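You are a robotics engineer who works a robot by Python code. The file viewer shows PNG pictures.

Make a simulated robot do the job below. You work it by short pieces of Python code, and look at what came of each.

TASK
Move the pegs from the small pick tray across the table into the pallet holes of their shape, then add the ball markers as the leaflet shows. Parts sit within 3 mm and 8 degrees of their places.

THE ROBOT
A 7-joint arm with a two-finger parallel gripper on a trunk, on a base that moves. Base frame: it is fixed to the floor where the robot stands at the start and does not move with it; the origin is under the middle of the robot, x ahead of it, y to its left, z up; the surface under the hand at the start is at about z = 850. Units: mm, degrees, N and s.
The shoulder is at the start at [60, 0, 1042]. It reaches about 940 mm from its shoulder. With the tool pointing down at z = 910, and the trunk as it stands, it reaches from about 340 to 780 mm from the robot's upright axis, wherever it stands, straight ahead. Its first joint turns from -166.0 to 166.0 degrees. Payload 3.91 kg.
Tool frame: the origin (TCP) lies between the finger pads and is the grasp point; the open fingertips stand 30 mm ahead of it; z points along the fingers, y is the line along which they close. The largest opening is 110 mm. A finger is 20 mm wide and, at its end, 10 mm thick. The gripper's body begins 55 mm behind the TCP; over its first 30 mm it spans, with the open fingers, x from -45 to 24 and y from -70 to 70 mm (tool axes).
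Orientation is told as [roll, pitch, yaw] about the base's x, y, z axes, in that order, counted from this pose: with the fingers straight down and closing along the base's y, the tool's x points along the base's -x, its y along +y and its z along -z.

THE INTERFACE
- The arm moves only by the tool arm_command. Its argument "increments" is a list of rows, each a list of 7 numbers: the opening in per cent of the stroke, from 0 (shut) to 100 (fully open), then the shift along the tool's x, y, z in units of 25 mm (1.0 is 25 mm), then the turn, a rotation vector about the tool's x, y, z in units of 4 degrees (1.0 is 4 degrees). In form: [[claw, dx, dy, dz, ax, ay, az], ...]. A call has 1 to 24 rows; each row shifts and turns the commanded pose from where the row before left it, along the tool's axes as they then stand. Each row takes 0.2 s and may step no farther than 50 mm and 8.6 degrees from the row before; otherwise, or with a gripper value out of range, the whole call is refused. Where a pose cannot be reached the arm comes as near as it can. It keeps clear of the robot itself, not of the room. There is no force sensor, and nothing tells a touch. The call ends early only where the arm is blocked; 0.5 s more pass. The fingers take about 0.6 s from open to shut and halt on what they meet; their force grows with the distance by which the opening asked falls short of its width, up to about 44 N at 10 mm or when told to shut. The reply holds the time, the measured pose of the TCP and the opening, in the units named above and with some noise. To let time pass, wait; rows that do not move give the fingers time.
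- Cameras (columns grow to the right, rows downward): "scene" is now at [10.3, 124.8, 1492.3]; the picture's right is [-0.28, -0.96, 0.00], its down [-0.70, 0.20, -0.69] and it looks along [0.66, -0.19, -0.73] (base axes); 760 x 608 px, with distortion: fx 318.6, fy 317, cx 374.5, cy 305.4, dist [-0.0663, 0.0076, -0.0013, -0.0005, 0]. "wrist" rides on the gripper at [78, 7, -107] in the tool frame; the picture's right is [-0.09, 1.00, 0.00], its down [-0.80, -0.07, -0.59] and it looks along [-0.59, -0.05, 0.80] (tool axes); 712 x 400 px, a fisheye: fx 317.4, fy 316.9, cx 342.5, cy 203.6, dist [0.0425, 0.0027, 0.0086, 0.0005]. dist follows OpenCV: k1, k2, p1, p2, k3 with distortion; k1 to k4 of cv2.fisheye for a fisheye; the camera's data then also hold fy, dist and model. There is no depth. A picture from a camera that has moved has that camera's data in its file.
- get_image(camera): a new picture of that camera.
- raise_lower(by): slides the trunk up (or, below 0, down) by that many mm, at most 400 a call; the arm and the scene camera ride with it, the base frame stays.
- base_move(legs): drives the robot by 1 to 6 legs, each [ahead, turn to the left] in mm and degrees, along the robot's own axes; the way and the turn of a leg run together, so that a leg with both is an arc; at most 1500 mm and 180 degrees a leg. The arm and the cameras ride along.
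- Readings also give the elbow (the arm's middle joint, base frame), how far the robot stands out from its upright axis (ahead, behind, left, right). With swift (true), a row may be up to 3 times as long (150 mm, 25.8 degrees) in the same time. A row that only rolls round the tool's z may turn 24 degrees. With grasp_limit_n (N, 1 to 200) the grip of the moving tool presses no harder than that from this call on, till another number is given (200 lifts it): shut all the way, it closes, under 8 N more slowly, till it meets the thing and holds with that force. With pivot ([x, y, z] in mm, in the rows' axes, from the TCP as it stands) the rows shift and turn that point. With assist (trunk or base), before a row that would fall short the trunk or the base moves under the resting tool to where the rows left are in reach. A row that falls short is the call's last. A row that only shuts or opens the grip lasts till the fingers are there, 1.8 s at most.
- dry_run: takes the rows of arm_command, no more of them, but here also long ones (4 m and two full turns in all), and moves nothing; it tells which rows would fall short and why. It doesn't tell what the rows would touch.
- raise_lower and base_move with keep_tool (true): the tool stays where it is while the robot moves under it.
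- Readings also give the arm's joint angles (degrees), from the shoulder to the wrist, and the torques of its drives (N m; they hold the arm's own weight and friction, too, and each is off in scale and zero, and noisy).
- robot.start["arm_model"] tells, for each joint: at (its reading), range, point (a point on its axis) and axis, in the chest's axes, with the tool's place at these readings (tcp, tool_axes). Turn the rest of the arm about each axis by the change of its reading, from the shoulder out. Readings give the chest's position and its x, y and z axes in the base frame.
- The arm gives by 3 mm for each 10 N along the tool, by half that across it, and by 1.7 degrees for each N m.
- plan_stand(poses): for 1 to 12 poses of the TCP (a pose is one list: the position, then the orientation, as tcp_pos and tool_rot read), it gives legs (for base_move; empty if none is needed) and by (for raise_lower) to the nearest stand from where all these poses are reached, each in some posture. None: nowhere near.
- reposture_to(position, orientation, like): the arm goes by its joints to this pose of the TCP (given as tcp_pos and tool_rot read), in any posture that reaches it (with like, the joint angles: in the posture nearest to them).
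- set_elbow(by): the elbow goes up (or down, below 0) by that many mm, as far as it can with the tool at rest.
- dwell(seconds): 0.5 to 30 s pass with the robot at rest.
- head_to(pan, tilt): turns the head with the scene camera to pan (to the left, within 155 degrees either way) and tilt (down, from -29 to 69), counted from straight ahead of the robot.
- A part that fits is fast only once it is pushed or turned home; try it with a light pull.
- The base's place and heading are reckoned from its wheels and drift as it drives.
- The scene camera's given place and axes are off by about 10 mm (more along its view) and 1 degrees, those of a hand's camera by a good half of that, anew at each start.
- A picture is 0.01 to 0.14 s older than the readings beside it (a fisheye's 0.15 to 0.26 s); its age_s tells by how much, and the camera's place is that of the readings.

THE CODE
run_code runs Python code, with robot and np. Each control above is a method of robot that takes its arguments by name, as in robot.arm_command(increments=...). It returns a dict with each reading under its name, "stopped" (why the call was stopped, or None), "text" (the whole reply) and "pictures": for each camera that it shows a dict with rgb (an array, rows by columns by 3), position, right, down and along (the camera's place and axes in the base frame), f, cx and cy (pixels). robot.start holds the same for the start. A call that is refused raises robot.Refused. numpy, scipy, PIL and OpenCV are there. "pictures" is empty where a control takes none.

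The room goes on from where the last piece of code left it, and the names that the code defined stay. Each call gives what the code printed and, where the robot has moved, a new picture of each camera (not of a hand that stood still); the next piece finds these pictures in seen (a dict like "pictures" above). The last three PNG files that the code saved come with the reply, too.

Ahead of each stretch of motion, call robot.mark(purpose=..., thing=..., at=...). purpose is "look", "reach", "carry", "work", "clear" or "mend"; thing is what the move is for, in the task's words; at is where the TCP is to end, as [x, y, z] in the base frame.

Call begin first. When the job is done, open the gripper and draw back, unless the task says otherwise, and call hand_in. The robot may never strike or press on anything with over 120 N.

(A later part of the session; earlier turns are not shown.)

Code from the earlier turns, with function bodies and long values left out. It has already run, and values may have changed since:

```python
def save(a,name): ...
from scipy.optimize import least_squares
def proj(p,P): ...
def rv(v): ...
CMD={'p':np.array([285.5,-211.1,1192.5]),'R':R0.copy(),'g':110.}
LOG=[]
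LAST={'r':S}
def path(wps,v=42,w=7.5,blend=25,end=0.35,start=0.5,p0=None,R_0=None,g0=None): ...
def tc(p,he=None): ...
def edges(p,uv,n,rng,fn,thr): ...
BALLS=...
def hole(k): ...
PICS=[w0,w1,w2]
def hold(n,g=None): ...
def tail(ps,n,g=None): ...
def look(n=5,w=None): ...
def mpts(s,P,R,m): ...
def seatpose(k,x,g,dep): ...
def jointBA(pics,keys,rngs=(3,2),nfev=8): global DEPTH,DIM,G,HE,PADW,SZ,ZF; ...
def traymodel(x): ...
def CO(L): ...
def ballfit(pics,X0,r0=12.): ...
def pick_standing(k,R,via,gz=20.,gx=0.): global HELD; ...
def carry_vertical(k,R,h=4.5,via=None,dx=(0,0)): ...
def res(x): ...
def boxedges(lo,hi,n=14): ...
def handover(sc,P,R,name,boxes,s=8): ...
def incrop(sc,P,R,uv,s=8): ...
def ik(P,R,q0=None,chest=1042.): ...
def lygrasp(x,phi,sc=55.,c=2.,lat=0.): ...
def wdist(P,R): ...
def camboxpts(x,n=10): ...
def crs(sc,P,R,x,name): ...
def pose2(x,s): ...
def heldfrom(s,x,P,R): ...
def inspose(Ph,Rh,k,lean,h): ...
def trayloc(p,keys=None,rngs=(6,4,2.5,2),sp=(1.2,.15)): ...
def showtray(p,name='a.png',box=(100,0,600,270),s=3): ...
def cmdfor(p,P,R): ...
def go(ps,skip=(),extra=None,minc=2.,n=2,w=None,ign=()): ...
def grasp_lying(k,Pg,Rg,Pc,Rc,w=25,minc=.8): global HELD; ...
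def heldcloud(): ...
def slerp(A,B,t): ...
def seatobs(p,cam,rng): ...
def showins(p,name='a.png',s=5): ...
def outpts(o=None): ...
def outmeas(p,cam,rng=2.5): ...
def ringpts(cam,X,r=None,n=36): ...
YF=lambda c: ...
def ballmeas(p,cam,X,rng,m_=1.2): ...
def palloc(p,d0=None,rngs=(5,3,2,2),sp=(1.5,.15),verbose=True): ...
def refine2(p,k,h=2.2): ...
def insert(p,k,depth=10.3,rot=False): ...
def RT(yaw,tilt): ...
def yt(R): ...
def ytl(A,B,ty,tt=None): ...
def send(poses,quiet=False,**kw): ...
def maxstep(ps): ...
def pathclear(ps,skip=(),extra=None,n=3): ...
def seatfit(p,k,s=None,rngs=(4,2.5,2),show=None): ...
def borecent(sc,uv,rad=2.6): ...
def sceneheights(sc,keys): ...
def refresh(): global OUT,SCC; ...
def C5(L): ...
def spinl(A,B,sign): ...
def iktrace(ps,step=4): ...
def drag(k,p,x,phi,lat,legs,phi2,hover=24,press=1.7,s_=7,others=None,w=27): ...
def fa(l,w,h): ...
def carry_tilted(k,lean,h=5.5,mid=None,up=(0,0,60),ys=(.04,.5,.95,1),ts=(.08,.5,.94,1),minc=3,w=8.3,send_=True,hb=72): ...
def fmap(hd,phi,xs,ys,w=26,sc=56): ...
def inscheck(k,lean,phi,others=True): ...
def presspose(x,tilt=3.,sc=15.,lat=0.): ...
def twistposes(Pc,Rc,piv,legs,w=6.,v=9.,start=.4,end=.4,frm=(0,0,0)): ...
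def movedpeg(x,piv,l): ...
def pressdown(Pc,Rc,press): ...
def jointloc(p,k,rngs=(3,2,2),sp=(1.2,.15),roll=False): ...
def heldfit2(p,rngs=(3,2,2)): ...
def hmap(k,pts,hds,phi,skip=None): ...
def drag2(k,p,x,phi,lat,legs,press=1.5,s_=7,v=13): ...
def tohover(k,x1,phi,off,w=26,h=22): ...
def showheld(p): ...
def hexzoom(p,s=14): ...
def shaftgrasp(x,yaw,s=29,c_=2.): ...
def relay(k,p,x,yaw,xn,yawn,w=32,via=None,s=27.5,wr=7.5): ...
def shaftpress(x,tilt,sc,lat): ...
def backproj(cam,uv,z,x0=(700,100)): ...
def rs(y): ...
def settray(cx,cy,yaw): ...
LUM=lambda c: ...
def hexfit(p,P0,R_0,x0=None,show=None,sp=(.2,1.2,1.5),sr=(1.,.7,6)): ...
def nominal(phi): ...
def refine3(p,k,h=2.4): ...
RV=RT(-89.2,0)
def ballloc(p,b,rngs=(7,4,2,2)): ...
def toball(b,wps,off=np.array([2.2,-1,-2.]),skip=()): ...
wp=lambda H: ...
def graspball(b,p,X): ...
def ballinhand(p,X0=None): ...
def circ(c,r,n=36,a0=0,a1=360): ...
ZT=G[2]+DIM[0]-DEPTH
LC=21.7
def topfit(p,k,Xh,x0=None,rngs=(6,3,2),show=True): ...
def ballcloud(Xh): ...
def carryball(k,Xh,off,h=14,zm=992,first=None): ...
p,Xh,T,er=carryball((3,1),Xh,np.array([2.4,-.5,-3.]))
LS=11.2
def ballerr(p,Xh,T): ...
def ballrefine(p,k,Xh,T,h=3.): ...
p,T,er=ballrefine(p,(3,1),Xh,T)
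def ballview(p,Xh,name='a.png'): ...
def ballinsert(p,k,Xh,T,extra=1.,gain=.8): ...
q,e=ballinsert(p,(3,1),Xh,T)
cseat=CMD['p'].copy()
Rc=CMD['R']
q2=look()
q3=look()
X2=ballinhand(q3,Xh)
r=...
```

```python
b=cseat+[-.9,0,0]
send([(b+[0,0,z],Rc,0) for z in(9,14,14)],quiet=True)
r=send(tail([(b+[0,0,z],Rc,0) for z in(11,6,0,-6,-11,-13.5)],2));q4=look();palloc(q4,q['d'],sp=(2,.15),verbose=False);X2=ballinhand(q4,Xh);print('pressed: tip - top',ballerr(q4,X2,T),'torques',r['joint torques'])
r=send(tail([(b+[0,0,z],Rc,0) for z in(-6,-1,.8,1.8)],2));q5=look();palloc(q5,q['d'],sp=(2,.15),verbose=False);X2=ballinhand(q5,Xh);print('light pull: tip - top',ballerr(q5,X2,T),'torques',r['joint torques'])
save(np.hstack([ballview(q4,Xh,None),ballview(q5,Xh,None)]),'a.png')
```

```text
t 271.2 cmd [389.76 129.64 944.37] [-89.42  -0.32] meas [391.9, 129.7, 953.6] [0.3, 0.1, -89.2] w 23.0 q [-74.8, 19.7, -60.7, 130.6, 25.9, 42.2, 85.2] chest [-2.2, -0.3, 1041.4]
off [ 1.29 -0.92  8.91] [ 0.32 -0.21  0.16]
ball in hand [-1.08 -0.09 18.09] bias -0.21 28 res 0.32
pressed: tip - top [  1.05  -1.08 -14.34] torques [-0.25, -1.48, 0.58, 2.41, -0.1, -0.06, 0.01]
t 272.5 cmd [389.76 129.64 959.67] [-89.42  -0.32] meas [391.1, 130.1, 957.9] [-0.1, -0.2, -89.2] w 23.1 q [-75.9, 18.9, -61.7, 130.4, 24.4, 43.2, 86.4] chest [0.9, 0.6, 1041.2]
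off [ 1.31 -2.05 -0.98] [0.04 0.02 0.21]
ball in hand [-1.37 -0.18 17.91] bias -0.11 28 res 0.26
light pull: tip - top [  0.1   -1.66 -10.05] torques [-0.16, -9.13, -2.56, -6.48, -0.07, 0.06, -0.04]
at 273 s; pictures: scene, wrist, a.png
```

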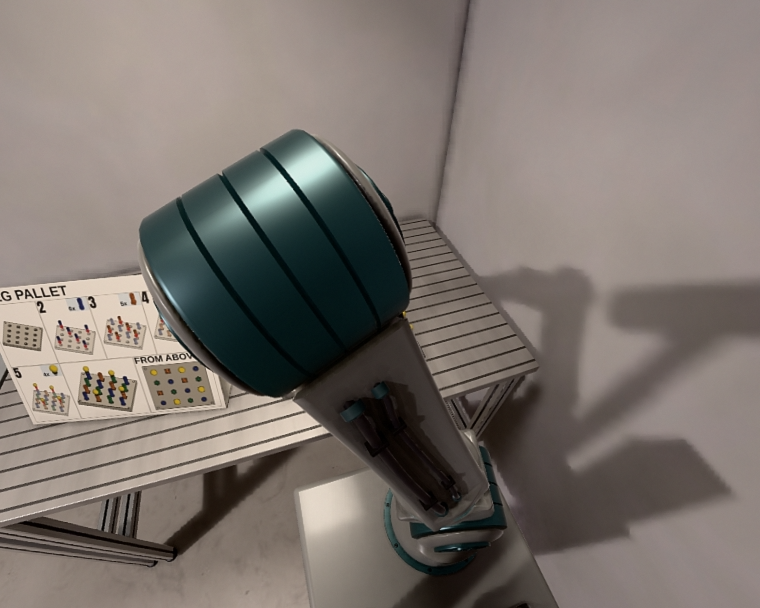

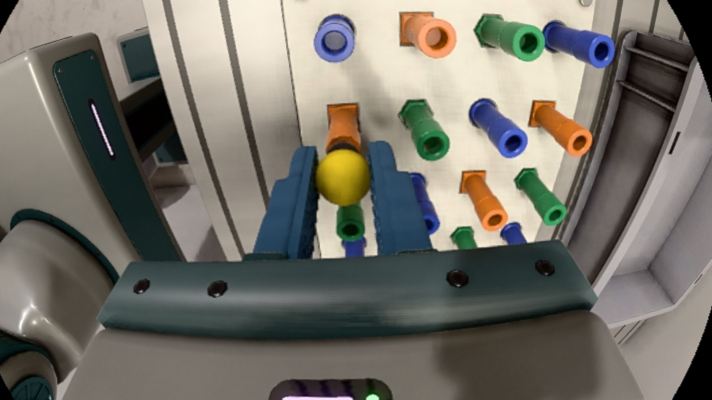

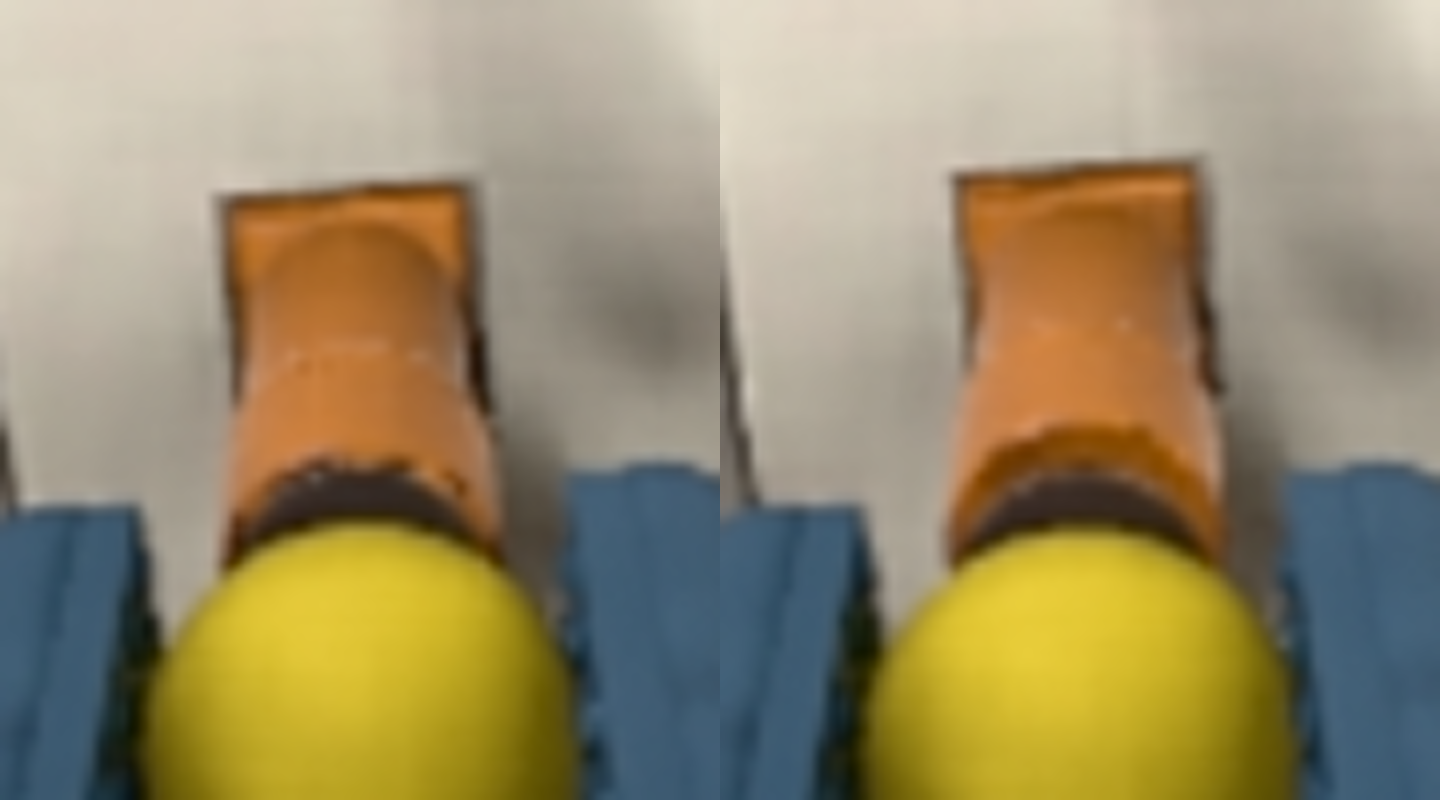

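```python
robot.mark(purpose='work',thing='seat the ball marker in its peg',at=(b-[0,0,5]).tolist())
r=send(tail([(b+[0,.3,z],Rc,0) for z in(-2,-5.5)],2));q6=look();ballview(q6,Xh,'c.png');print(r['joint torques']);assert r['tcp_pos'][2]-CMD['p'][2]>-1.2
def releaseball(k):
    robot.mark(purpose='clear',thing='ball marker',at=(CMD['p']+[0,0,38]).tolist())
    send(hold(1,35),quiet=True);BALLS[10+4*k[0]+k[1]]=np.r_[hole(k)[:2],ZT+20.5];return ('ball',10+4*k[0]+k[1])
sk=releaseball((3,1));c=CMD['p']
wp=lambda H:[(np.r_[c[:2],995.],RV,35,22),(np.r_[H[:2]+[-22,34],985],RV,36),(H+[0,0,16],RV,36,28),(H,RV,36,20)]
p,X=toball(3,wp,off=np.array([2.2,0,-2.8]))
```

```text
t 273.4 cmd [389.76 129.94 952.37] [-89.42  -0.32] meas [391.2, 130.0, 953.3] [0.1, -0.1, -89.2] w 23.1 q [-75.2, 19.4, -60.9, 130.8, 25.3, 42.3, 85.7] chest [0.7, 0.6, 1041.4]
off [ 1.18 -0.99  1.28] [ 0.13 -0.12  0.28]
[-0.17, -7.89, -1.77, -3.8, -0.07, 0.33, -0.04]
12 [(2.2, 'ball23', 'tip', 0), (10.8, 'ball3', 'tip', 11), (13.9, 'ball2', 'tip', 11), (17.6, '(3, 1)', 'tip', 0), (20.5, '(2, 1)', 'tip', 0)]
t 276.9 cmd [536.47 -95.27 937.42] [-89.2   0. ] meas [536.9, -95.1, 935.5] [0.1, -0.1, -89.2] w 35.1 q [-26.4, 37.9, -50.7, 107.0, 36.5, 52.8, 47.6] chest [1.0, 0.6, 1041.5]
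off [-0.2  -0.73 -1.9 ] [-0.17 -0.13 -0.12]
ballloc [ 1.04  0.57 -0.82  0.01  0.02  0.05] [(1, 36), (2, 28), (3, 36)] sd [0.29 0.32 0.37] ball [538.44 -95.53 889.65] true-cmd [ 0.84 -0.16 -2.72]
at 277 s; pictures: scene, wrist, c.png, a.png
```

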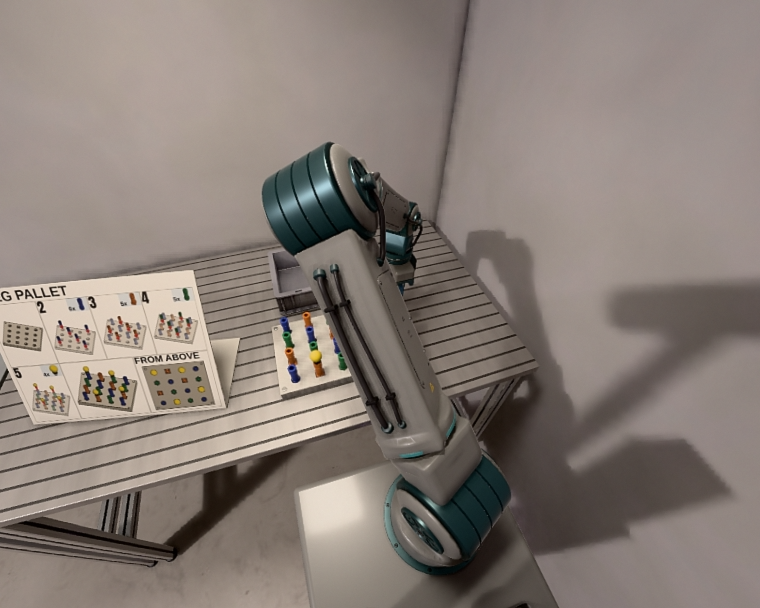

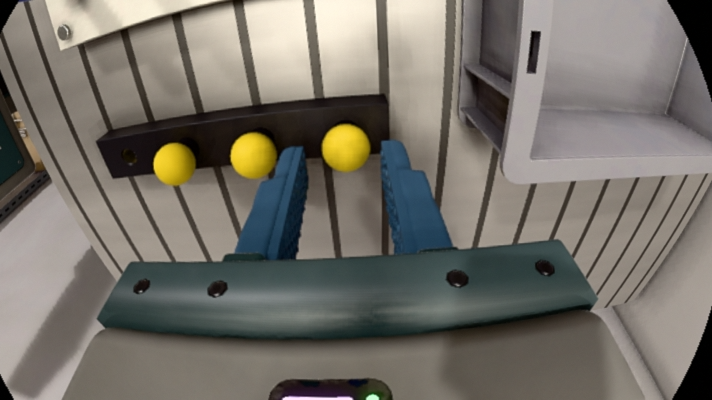

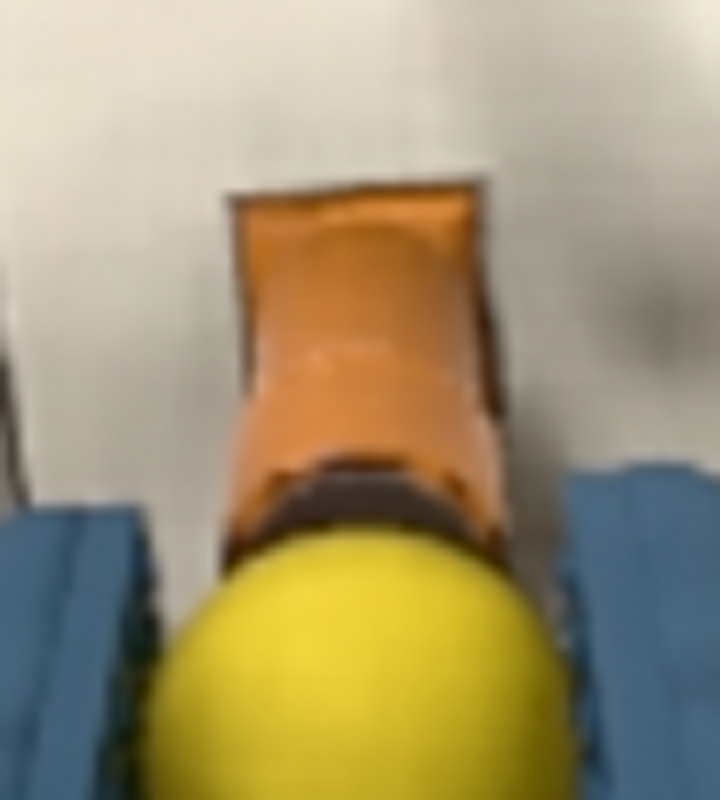

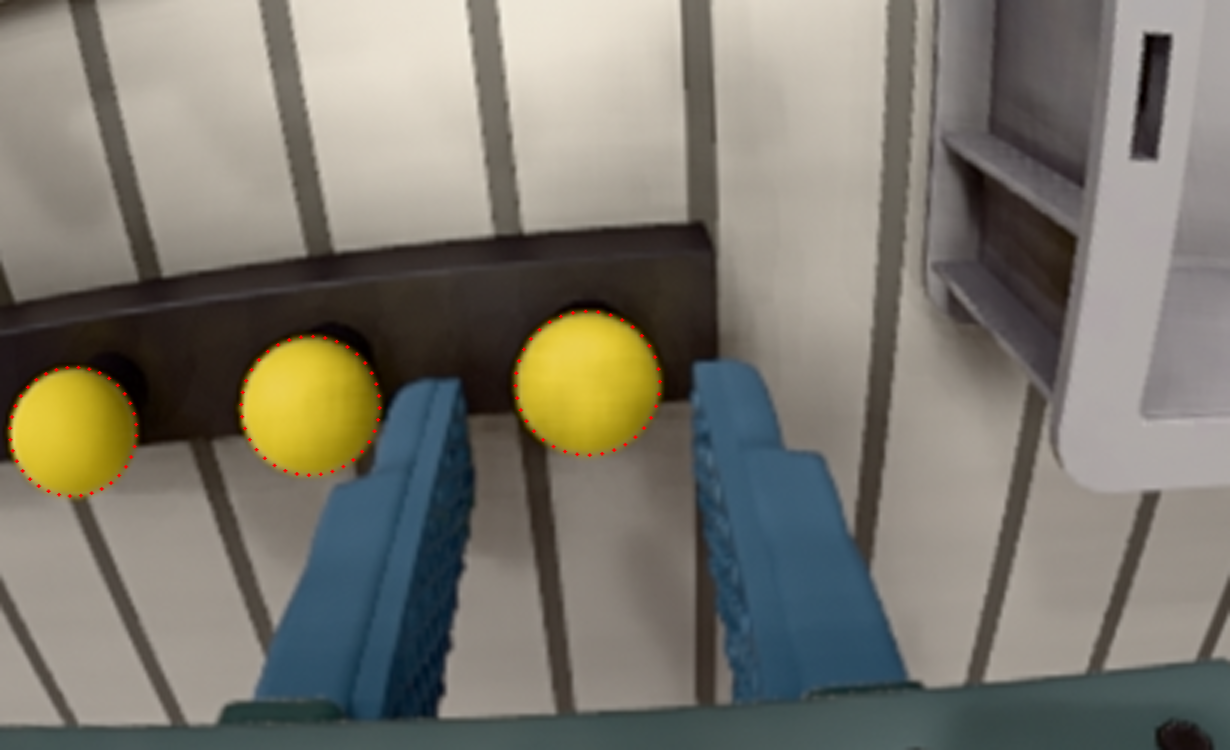

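```python
def carryball(k,Xh,off,h=13,zm=992,turn=0):
    global RV
    c=CMD['p'];Rc=CMD['R'];Rn=rv([0,0,turn])@Rc;RV=rv([0,0,turn])@RV
    Pt=np.r_[hole(k)[:2],ZT+h]-RV@(Xh+[0,0,LC+LS]);H=Pt-off;d=(H-c)[:2];d/=np.linalg.norm(d)
    robot.mark(purpose='carry',thing='ball marker onto peg (%d,%d)'%k,at=(Pt-[0,0,h+12.5]).tolist())
    wp=[(c+[0,0,34],Rc,0,13),(np.r_[c[:2]+d*24,zm],slerp(Rc,Rn,.15),0,34),(np.r_[H[:2]-d*30,zm+3],Rn,0),(H,Rn,0,22)]
    ps=path(wp,v=38,blend=16,end=.3);assert np.linalg.norm([a for a,_,_ in ps if a[2]<c[2]+20][-1][:2]-c[:2])<.3
    go(ps,extra=ballcloud(Xh),w=24,ign=('rack','floor'));p=look();palloc(p,rngs=(7,4,2.5,2),verbose=False);X2=ballinhand(p,Xh);Xh=(Xh+X2)/2;T,er=topfit(p,k,Xh);print('elbow',LAST['r']['elbow']);return p,Xh,T,er
pg=graspball(3,p,X);Xh=ballinhand(pg)
p,Xh,T,er=carryball((0,0),Xh,np.array([1.2,-.3,-2.8]),turn=24)
```

```text
t 279.0 cmd [537.6  -95.37 910.37] [-89.12   0.17] meas [537.7, -93.3, 908.3] [-0.2, 0.4, -89.2] w 23.1 q [-24.2, 40.3, -47.9, 107.5, 39.0, 50.5, 45.7] chest [0.9, 0.6, 1041.5]
off [ 0.72 -2.74 -2.17] [ 0.14  0.11 -0.05]
ball in hand [-0.64 -0.15 17.7 ] bias 0.03 28 res 0.11
14 [(12.8, '(0, 0)', 'held', 13), (14.2, 'ball2', 'tip', 0), (17.9, 'leaflet', 'cam', 13), (23.1, '(0, 3)', 'held', 7), (23.8, '(0, 2)', 'held', 8)]
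t 282.3 cmd [527.58 185.72 982.84] [-65.12   0.17] meas [527.7, 187.6, 981.5] [0.0, 0.2, -64.7] w 23.1 q [-56.2, 33.7, -47.1, 100.7, 28.9, 58.3, 62.9] chest [1.0, 0.6, 1041.0]
off [ 0.61  0.62 -1.19] [ 0.05 -0.05  0.35]
ball in hand [-0.91 -0.21 18.25] bias -0.48 26 res 0.29
top - hole [ 0.47 -1.9 ] radii [7.46 8.61] n [19, 0, 4] res 0.49 | tip - top [-0.24  3.76 14.56] stem tilt [0.07 0.08]
elbow [209.2, 177.7, 1343.7]
at 282 s; pictures: scene, wrist, b.png
```

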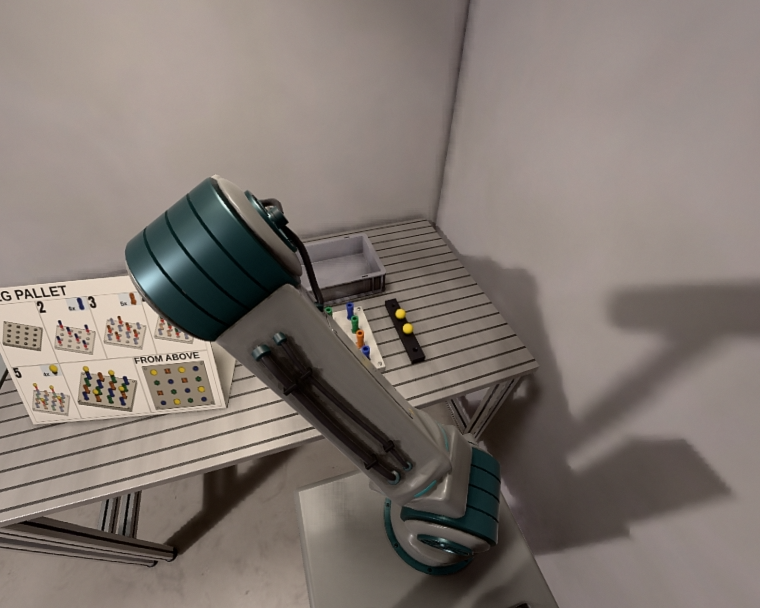

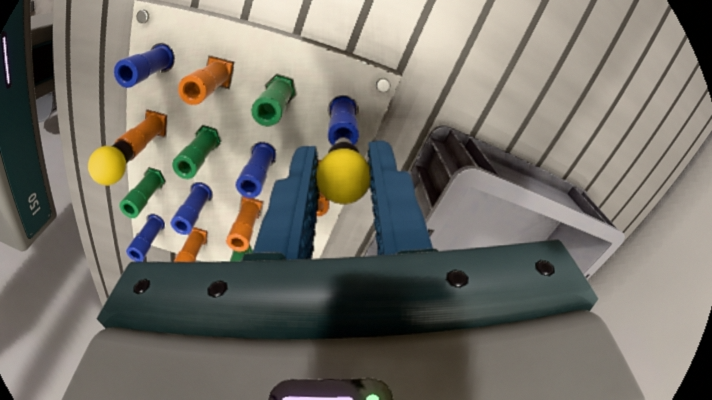

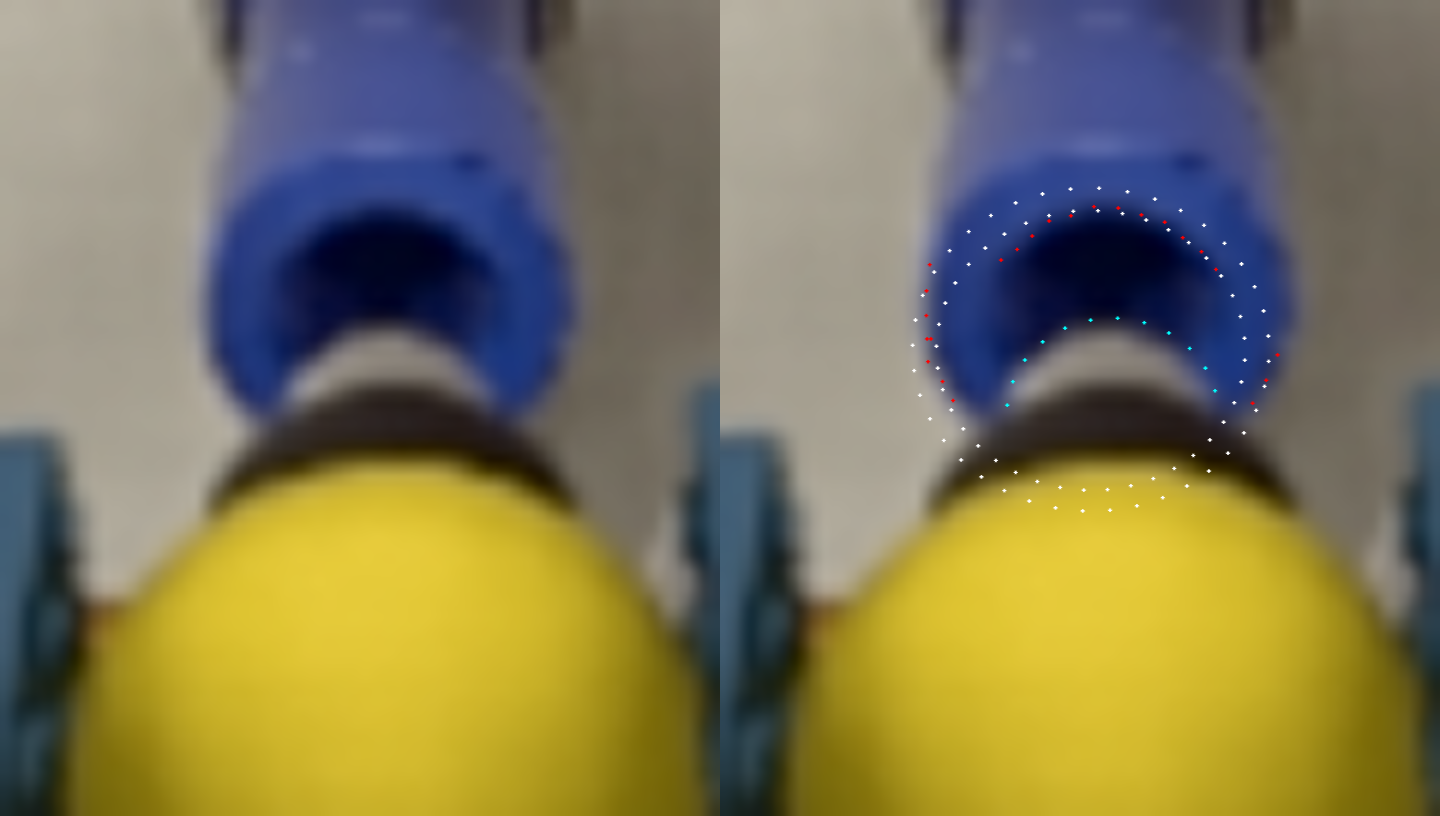

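```python
SBORE=.03
def tipfit(p,Xh):
    cam=tc(p);d=np.zeros(2)
    for rng in(2.5,2):
        W=lambda d:circ(Xh+np.r_[d,LC+LS],4.75,13,-62,62);uv=proj(cam,W(d));n=uv-proj(cam,Xh+np.r_[d,LC+LS]);n/=np.linalg.norm(n,axis=1)[:,None]
        e,ok=edges(p,uv,n,rng,lambda c:-c.min(-1),10)
        f=least_squares(lambda d:np.r_[((proj(cam,W(d))-e)*n).sum(1)[ok]/.4,d/1.],d,loss='soft_l1');d=f.x
    print('tip offset',d.round(2),ok.sum());return d
i1=[i for i,pp in enumerate(PICS) if pp is q][0]
for pp in PICS[i1-2:i1]: tipfit(pp,np.array([-.18,.02,18.57]))
dt=tipfit(p,Xh);Xt=Xh+np.r_[dt,0]
T,er=topfit(p,(0,0),Xt,rngs=(2.5,2,2))
```

```text
tip offset [-0.18 -0.06] 13
tip offset [-0.19 -0.08] 13
tip offset [-0.71 -0.25] 13
top - hole [0.4  0.52] radii [5.35 8.65] n [16, 2, 10] res 0.13 | tip - top [-0.1   0.58 14.56] stem tilt [0.07 0.08]
at 282 s; pictures: b.png
```

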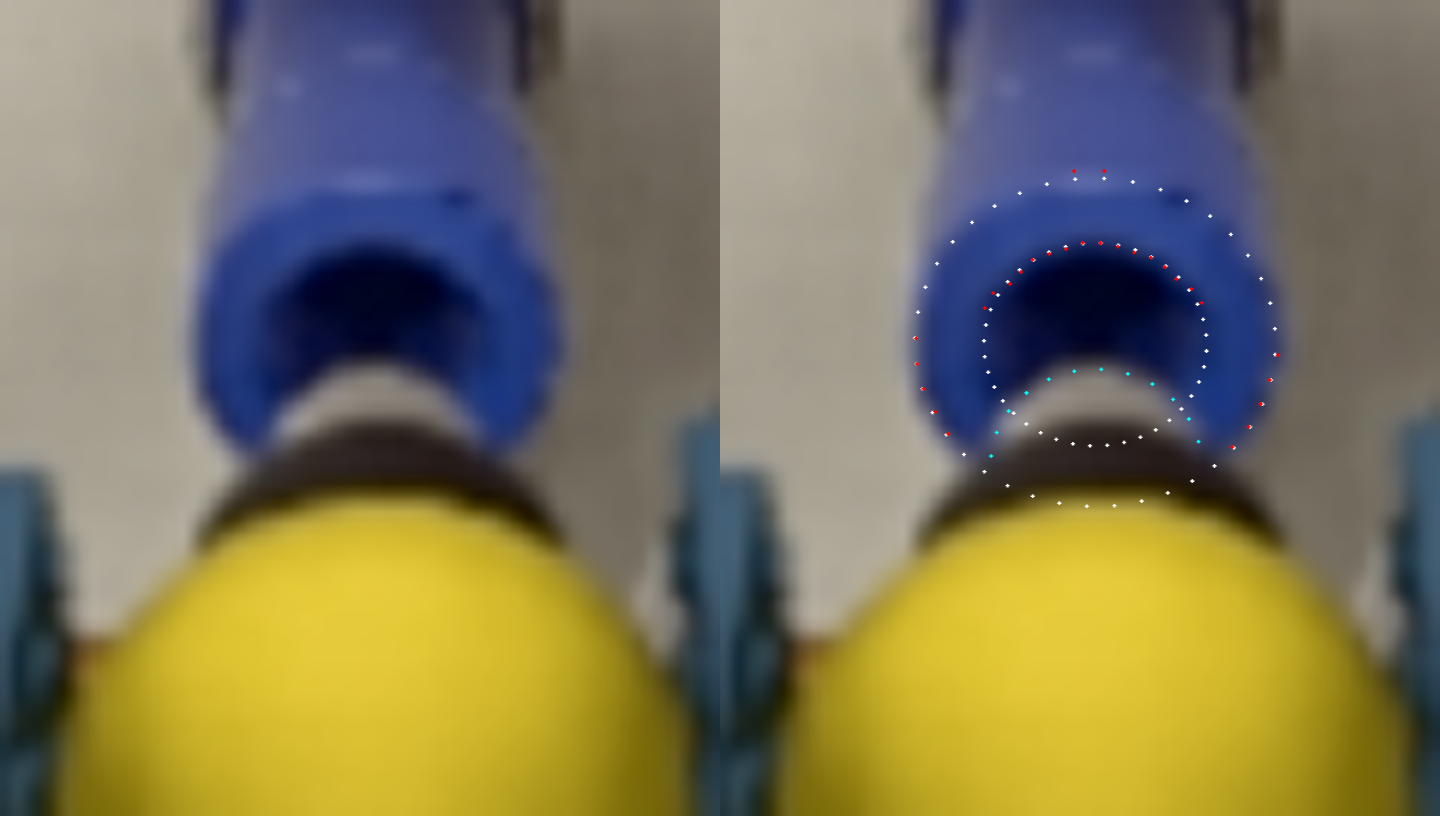

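```python
def ballrefine(p,k,Xh,T,h=3.):
    er=ballerr(p,Xh,T);P1=p['cp']-er+[0,0,h];c=CMD['p']
    send(tail([(np.r_[P1[:2],P1[2]+(c[2]-P1[2])*.35],CMD['R'],0),(P1,CMD['R'],0)],2));q=look();palloc(q,p['d'],rngs=(4,2,2),verbose=False);T2,er=topfit(q,k,Xh,T,rngs=(2.5,2,2));return q,T2,er
def ballseat(p,k,Xt,T,press=5.,gain=.8):
    er=ballerr(p,Xt,T);P1=p['cp']-np.r_[er[:2]*gain,er[2]];Rc=CMD['R']
    r=send(tail([(P1+[0,0,z],Rc,0) for z in(2.,-1.5,-6.5,-12.,-12.2-press)],2));q=look();palloc(q,p['d'],sp=(2,.15),verbose=False);e=ballerr(q,Xt,T);print('tip - top',e,'torques',r['joint torques']);ballinhand(q);ballview(q,Xt);return q,e,P1
p,T,er=ballrefine(p,(0,0),Xt,T);assert np.linalg.norm(er[:2])<1.3 and er[2]>1
q,e,P1=ballseat(p,(0,0),Xt,T,6.);assert e[2]<-11
robot.mark(purpose='work',thing='check the ball marker with a light pull',at=(P1+[0,0,-10.5]).tolist())
Rc=CMD['R'];r=send(tail([(P1+[0,0,z],Rc,0) for z in(e[2]-1,e[2]+1.7)],2));q2=look();palloc(q2,q['d'],sp=(2,.15),verbose=False);print('light pull',ballerr(q2,Xt,T),r['joint torques'])
save(np.hstack([ballview(q,Xt,None),ballview(q2,Xt,None)]),'a.png')
```

```text
t 283.3 cmd [527.68 185.14 971.28] [-65.12   0.17] meas [528.6, 185.7, 970.3] [0.1, 0.2, -64.7] w 23.1 q [-55.4, 34.6, -46.4, 101.5, 29.7, 56.9, 62.1] chest [0.9, 0.7, 1041.0]
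off [ 0.53 -0.78  0.27] [-0.01 -0.11  0.2 ]
top - hole [0.46 0.82] radii [5.33 8.78] n [16, 3, 8] res 0.21 | tip - top [ 0.46 -1.87  2.73] stem tilt [0.06 0.03]
Traceback (most recent call last):
  File "code145", line 8, in <module>
    p,T,er=ballrefine(p,(0,0),Xt,T);assert np.linalg.norm(er[:2])<1.3 and er[2]>1
                                           ^^^^^^^^^^^^^^^^^^^^^^^^^^^^^^^^^^^^^^
AssertionError
at 283 s; pictures: scene, wrist, b.png
```

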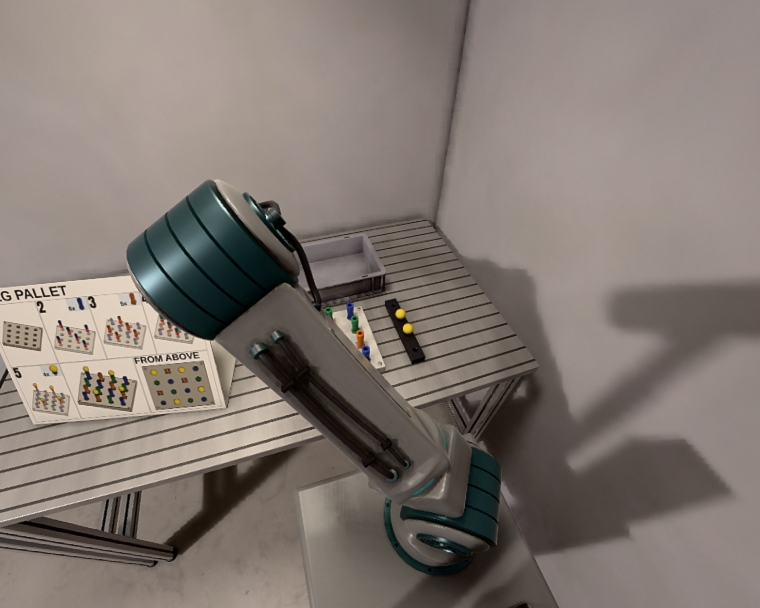

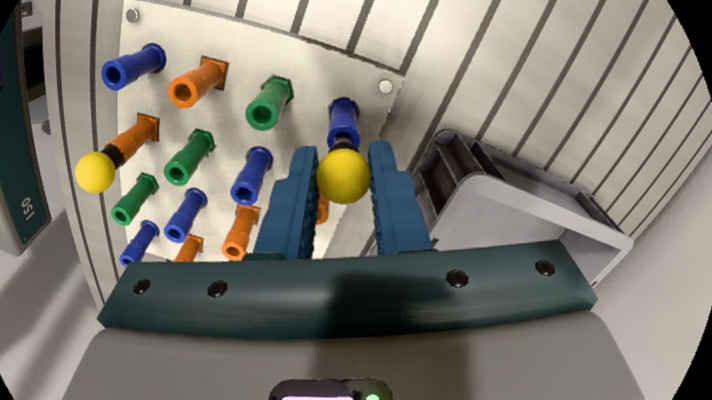

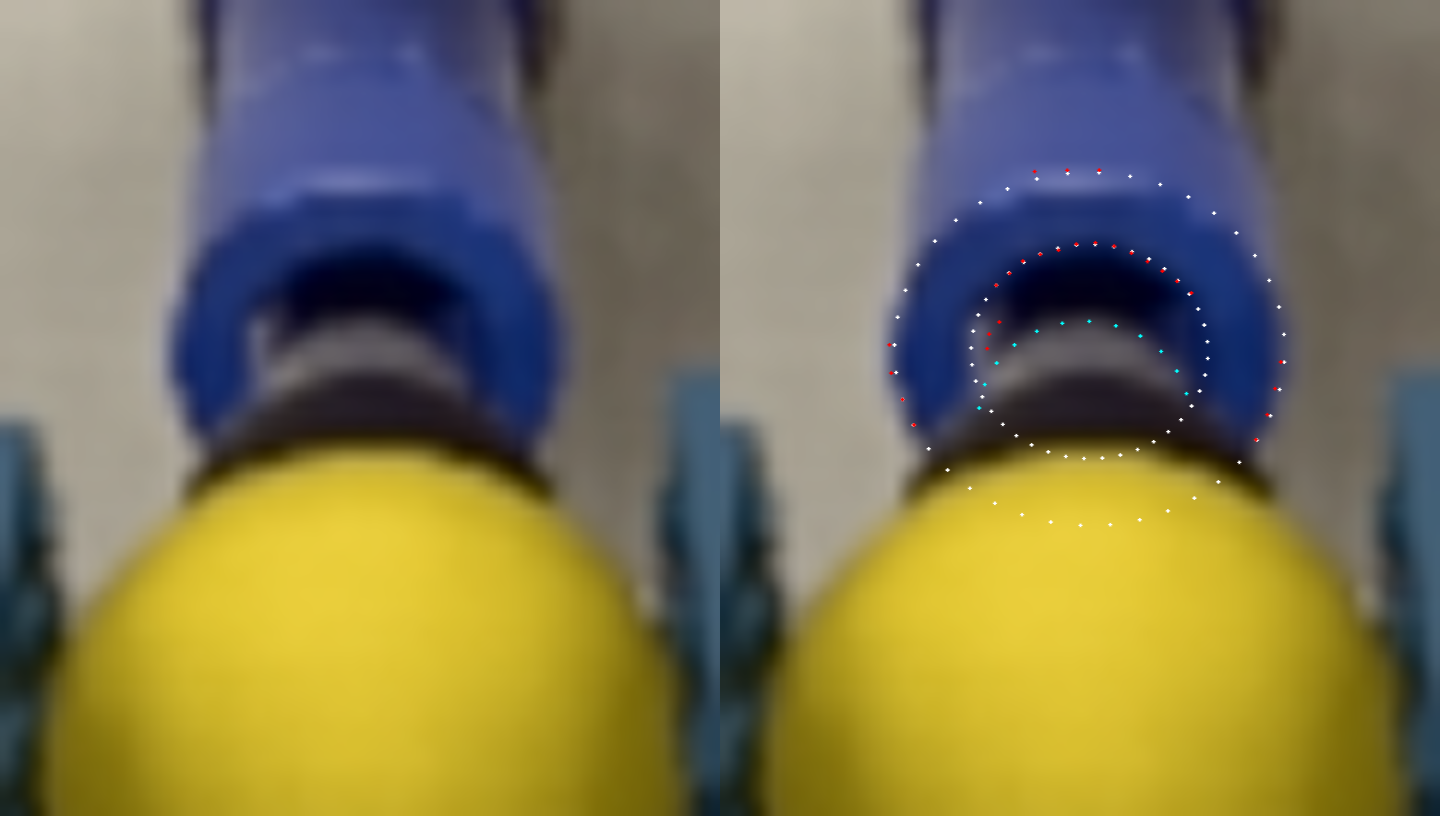

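```python
P1=p['cp']-er*[.85,.85,1]+[0,0,2.2];send(tail([(P1,CMD['R'],0)],2));d0=p['d'];p=look();palloc(p,d0,rngs=(4,2,2),verbose=False);T,er=topfit(p,(0,0),Xt,T,rngs=(2.5,2,2));assert np.linalg.norm(er[:2])<1.3 and er[2]>.5
q,e,P1=ballseat(p,(0,0),Xt,T,6.);assert e[2]<-11
robot.mark(purpose='work',thing='check the ball marker with a light pull',at=(P1+[0,0,-10.5]).tolist())
Rc=CMD['R'];r=send(tail([(P1+[0,0,z],Rc,0) for z in(e[2]-1,e[2]+1.7)],2));q2=look();palloc(q2,q['d'],sp=(2,.15),verbose=False);print('light pull',ballerr(q2,Xt,T),r['joint torques'])
save(np.hstack([ballview(q,Xt,None),ballview(q2,Xt,None)]),'a.png')
```

```text
t 283.9 cmd [527.29 186.73 970.76] [-65.12   0.17] meas [527.8, 186.8, 969.5] [0.1, 0.2, -64.7] w 23.1 q [-55.6, 34.6, -46.3, 101.5, 29.7, 56.8, 62.3] chest [1.0, 0.6, 1041.0]
off [ 1.05 -1.92 -0.78] [-0.02 -0.14  0.34]
top - hole [0.18 0.51] radii [5.35 8.7 ] n [12, 0, 5] res 0.24 | tip - top [-0.12  0.16  2.43] stem tilt [0.07 0.03]
t 285.4 cmd [527.39 186.6  950.13] [-65.12   0.17] meas [527.5, 186.6, 956.9] [0.3, 0.2, -64.7] w 23.1 q [-54.7, 35.7, -45.2, 102.2, 30.8, 54.9, 61.3] chest [-0.5, 0.0, 1041.4]
off [ 0.27 -2.63  5.54] [ 0.22 -0.33  0.39]
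tip - top [  0.07  -0.13 -11.79] torques [-0.03, -10.46, -1.61, -2.01, -0.04, -0.19, -0.04]
ball in hand [-0.94 -0.15 18.23] bias -0.42 26 res 0.23
t 286.3 cmd [527.39 186.6  958.23] [-65.12   0.17] meas [526.5, 185.2, 956.2] [0.0, 0.2, -64.7] w 23.1 q [-54.7, 35.5, -45.3, 102.3, 30.5, 55.1, 61.5] chest [-0.2, 0.6, 1041.2]
off [ 0.72 -0.95 -1.61] [ 0.08 -0.09  0.23]
light pull [ -0.15  -0.52 -11.29] [0.23, -16.87, -4.06, -6.91, 0.01, 0.05, -0.03]
at 286 s; pictures: scene, wrist, b.png, a.png
```

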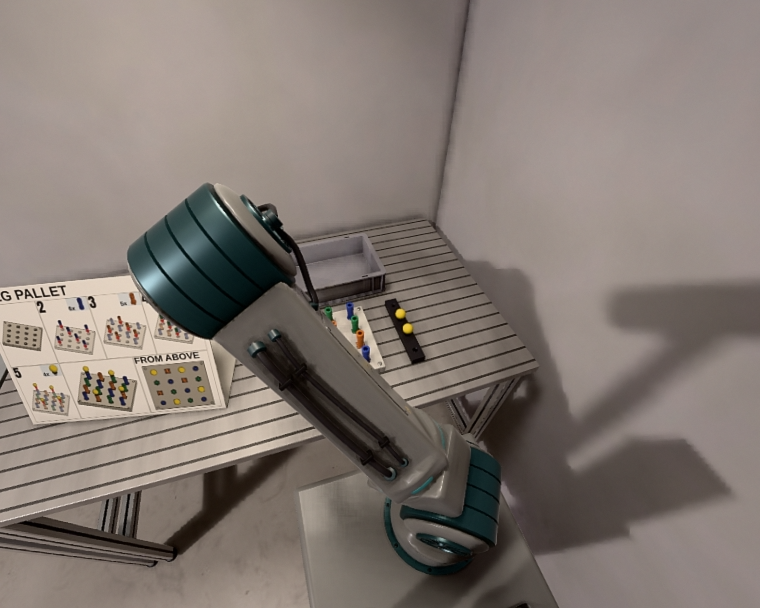

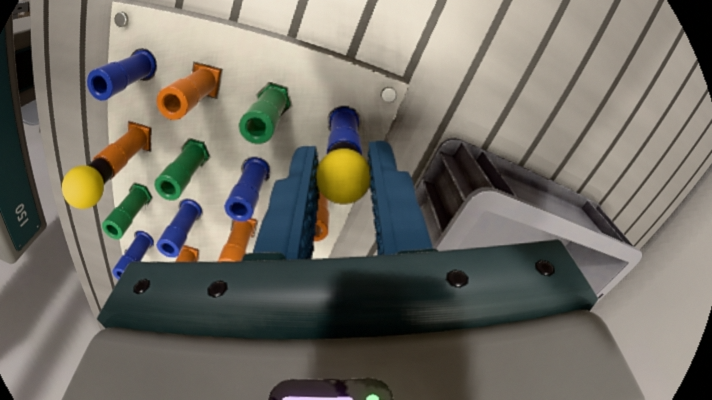

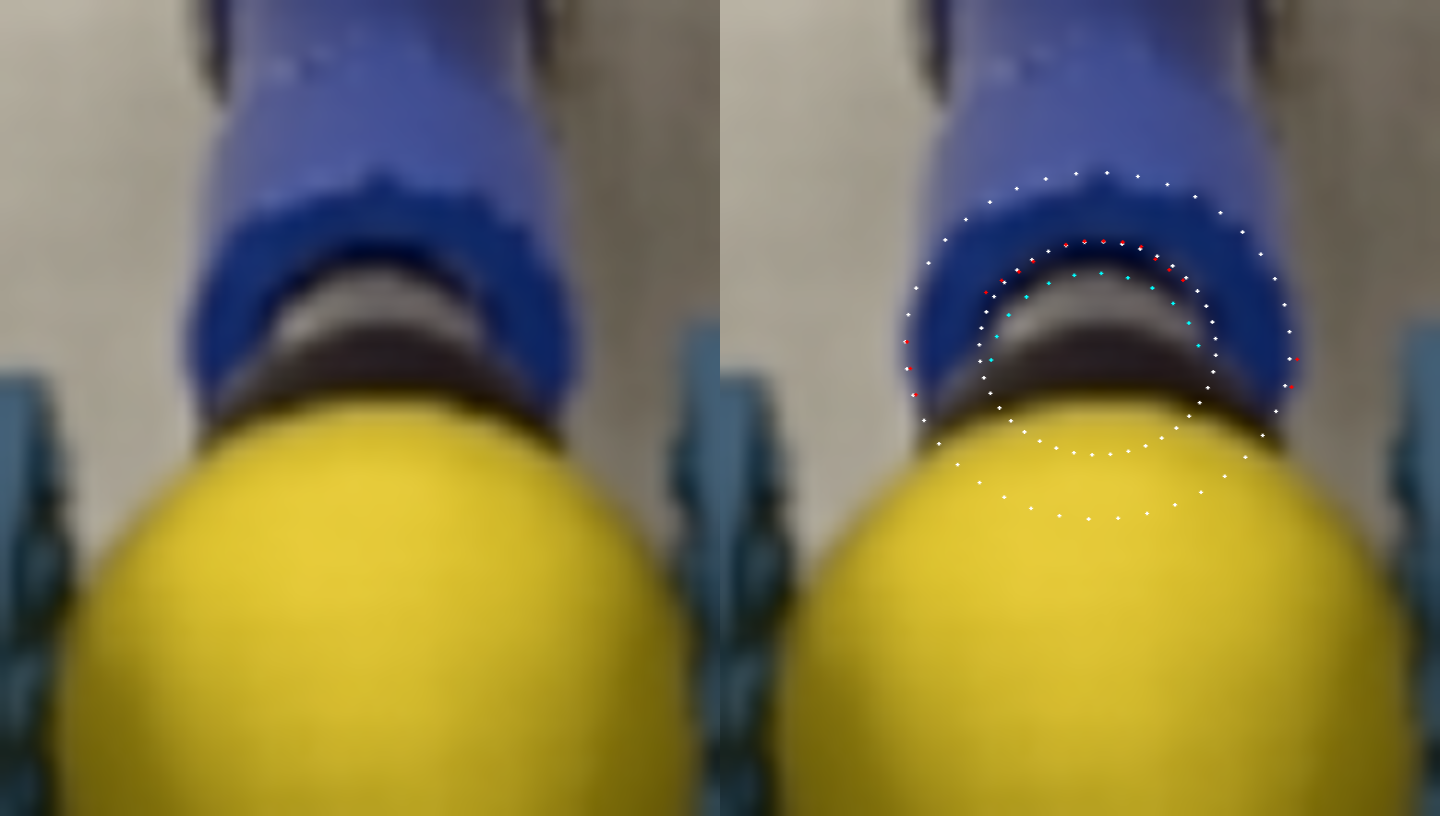

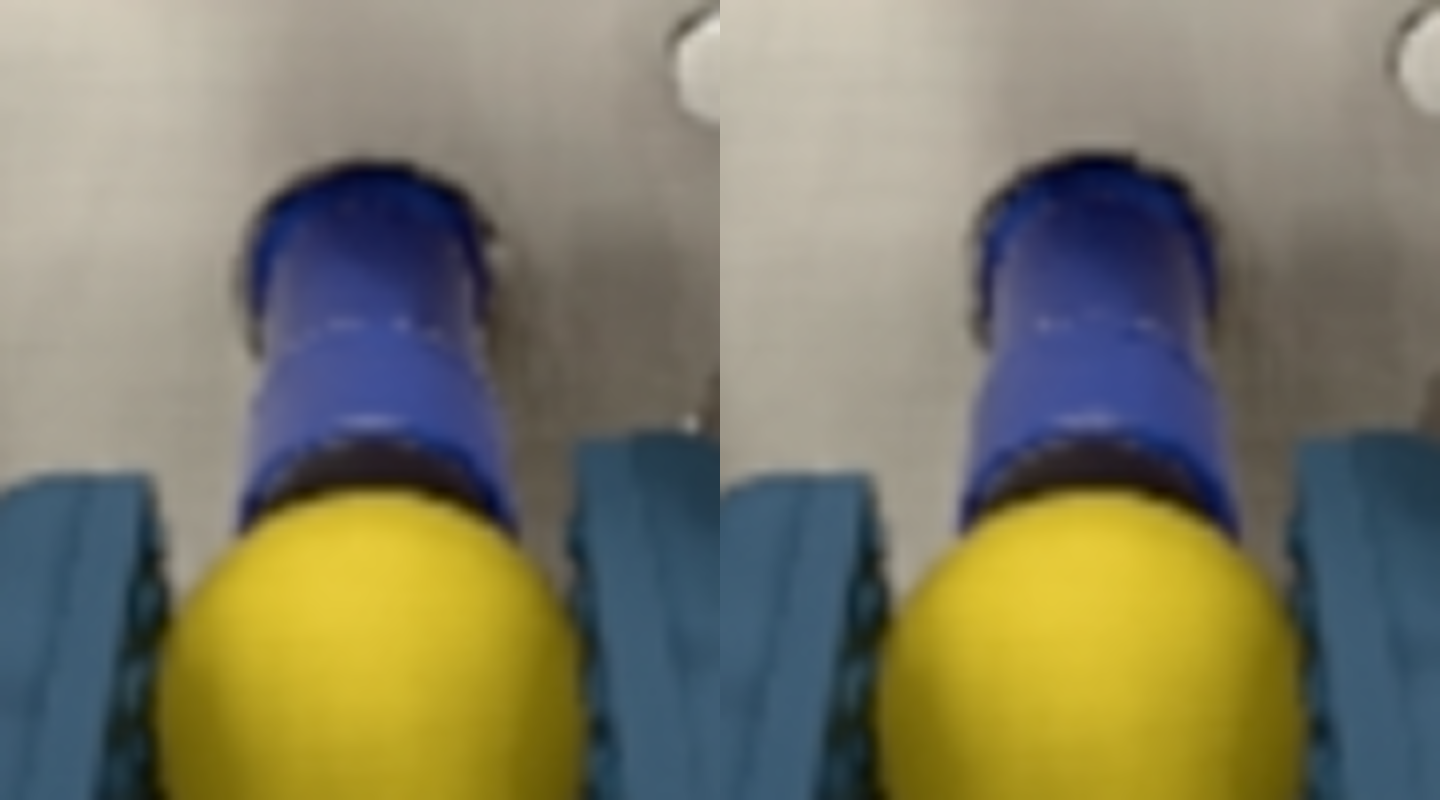

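```python
for l in LOG[-5:]: print(l['cp'].round(1),l['r']['joint torques'])
r=send(tail([(CMD['p']+[0,0,1.3],Rc,0)],2));q3=look();palloc(q3,q['d'],sp=(2,.15),verbose=False);print('light pull',ballerr(q3,Xt,T),r['joint torques'])
save(np.hstack([ballview(q,Xt,None),ballview(q3,Xt,None)]),'a.png')
```

```text
[527.6 185.7 982.8] [0.46, -17.29, -3.94, -6.86, 0.04, 0.02, -0.08]
[527.7 185.1 971.3] [-0.26, -17.41, -4.15, -6.94, -0.08, 0.04, -0.01]
[527.3 186.7 970.8] [0.22, -17.09, -3.95, -6.96, 0.0, 0.07, -0.05]
[527.4 186.6 950.1] [-0.03, -10.46, -1.61, -2.01, -0.04, -0.19, -0.04]
[527.4 186.6 958.2] [0.23, -16.87, -4.06, -6.91, 0.01, 0.05, -0.03]
t 287.4 cmd [527.39 186.6  959.53] [-65.12   0.17] meas [527.3, 186.4, 958.0] [0.1, 0.2, -64.7] w 23.1 q [-55.0, 35.3, -45.4, 102.3, 30.3, 55.3, 61.7] chest [-0.3, 0.6, 1041.3]
off [-0.17 -1.95 -1.03] [ 0.05 -0.18  0.35]
light pull [-0.23 -0.63 -8.96] [0.67, -16.78, -3.99, -7.23, -0.03, 0.11, -0.06]
at 287 s; pictures: scene, wrist, a.png
```

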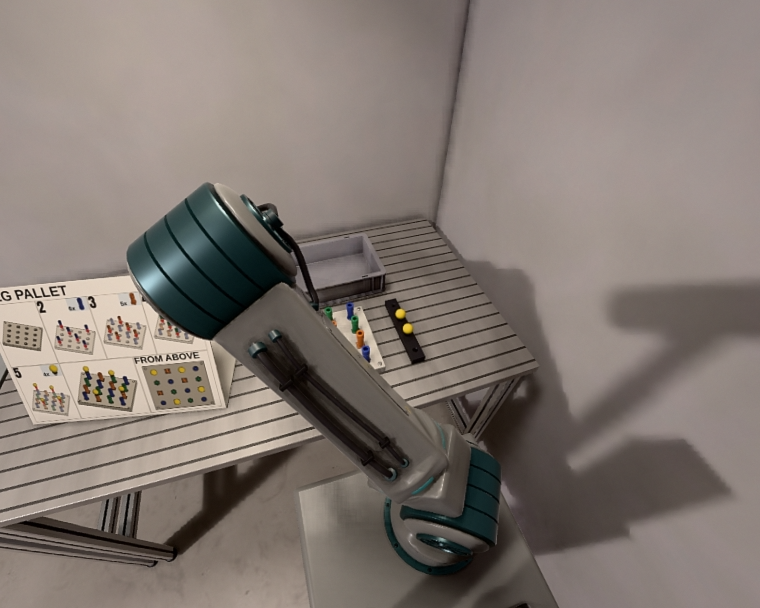

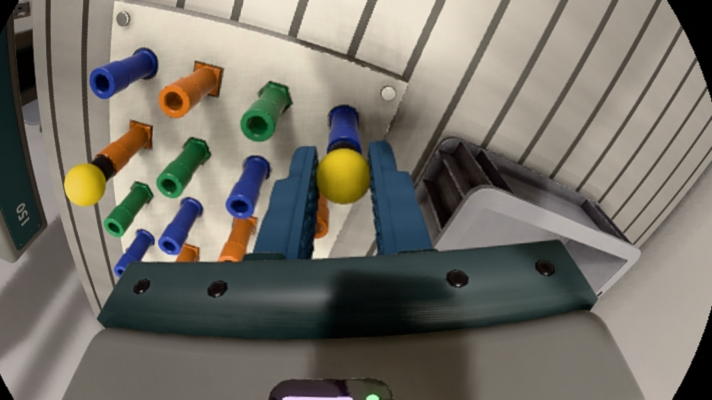

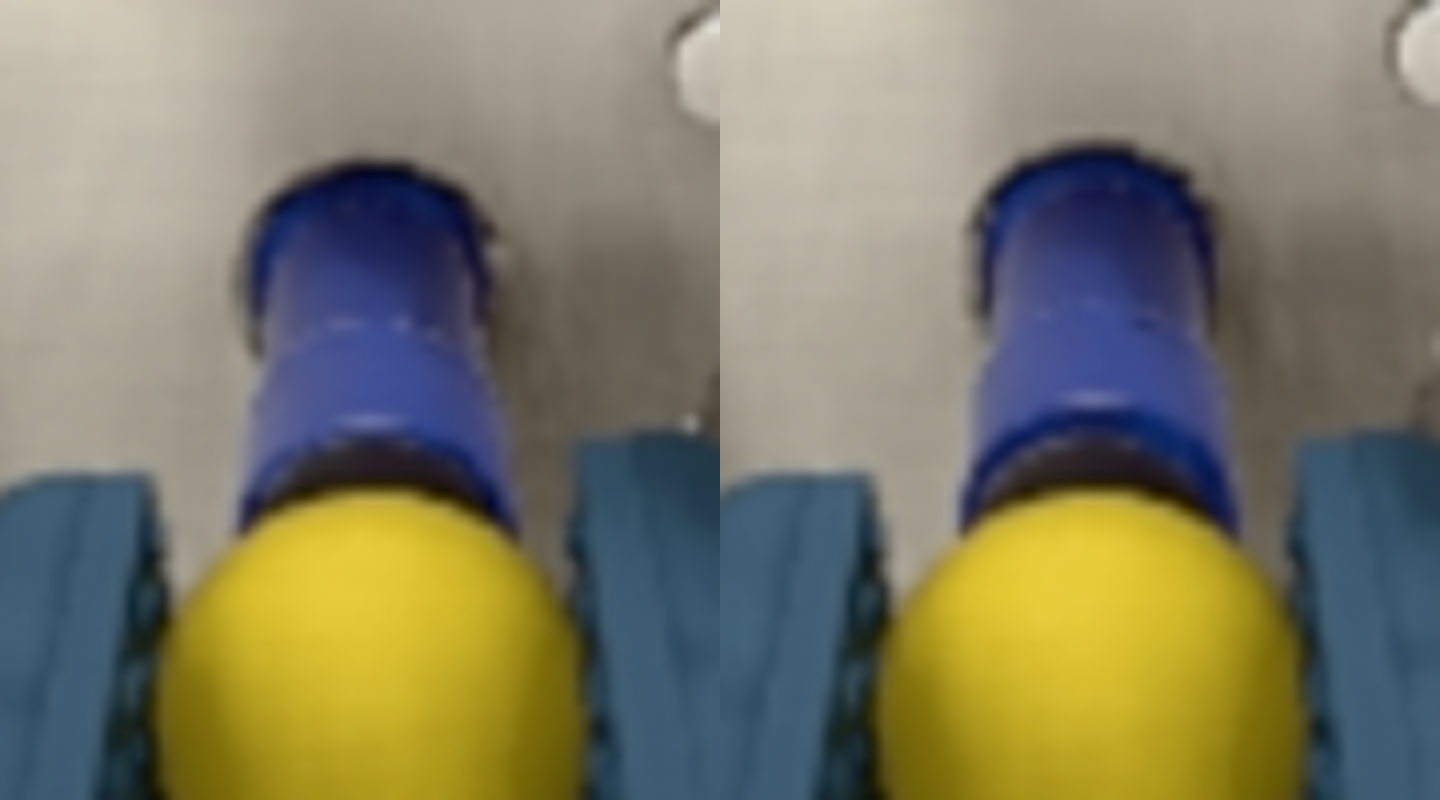

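```python
robot.mark(purpose='work',thing='seat the ball marker in its peg',at=(CMD['p']-[0,0,3]).tolist())
c=CMD['p'];r=send(tail([(c+[0,.3,-z],Rc,0) for z in(3,5.)],1));print(r['joint torques'])
sk=releaseball((0,0));c=CMD['p']
wp=lambda H:[(np.r_[c[:2],996.],RV,35,20),(np.r_[H[:2]+[5,38],985],RV,35),(H+[0,0,16],RV,35,28),(H,RV,35,20)]
p,X=toball(2,wp,off=np.array([1.2,-.3,-2.5]))
```

```text
t 288.1 cmd [527.39 186.9  954.53] [-65.12   0.17] meas [527.4, 187.0, 955.8] [0.2, 0.2, -64.8] w 23.1 q [-54.7, 35.6, -45.1, 102.4, 30.6, 54.8, 61.6] chest [-0.5, 0.4, 1041.5]
[-0.73, -14.33, -2.66, -4.22, -0.03, 0.14, 0.01]
13 [(4.0, 'ball10', 'tip', 0), (11.1, 'ball2', 'tip', 12), (13.4, 'ball1', 'tip', 12), (16.7, 'leaflet', 'cam', 0), (18.6, '(1, 0)', 'tip', 0)]
t 291.8 cmd [487.72 -95.76 937.01] [-65.2   0. ] meas [487.3, -96.9, 934.7] [0.3, 0.2, -65.3] w 34.9 q [-25.6, 30.1, -47.7, 116.6, 31.2, 46.5, 24.7] chest [0.0, 0.4, 1041.7]
off [ 0.9  -1.65 -1.59] [ 0.29 -0.2  -0.01]
ballloc [ 0.11  0.97 -0.63  0.01  0.01 -0.01] [(1, 36), (2, 36)] sd [0.31 0.35 0.4 ] ball [488.77 -96.06 889.55] true-cmd [ 1.01 -0.68 -2.22]
at 292 s; pictures: scene, wrist, a.png
```

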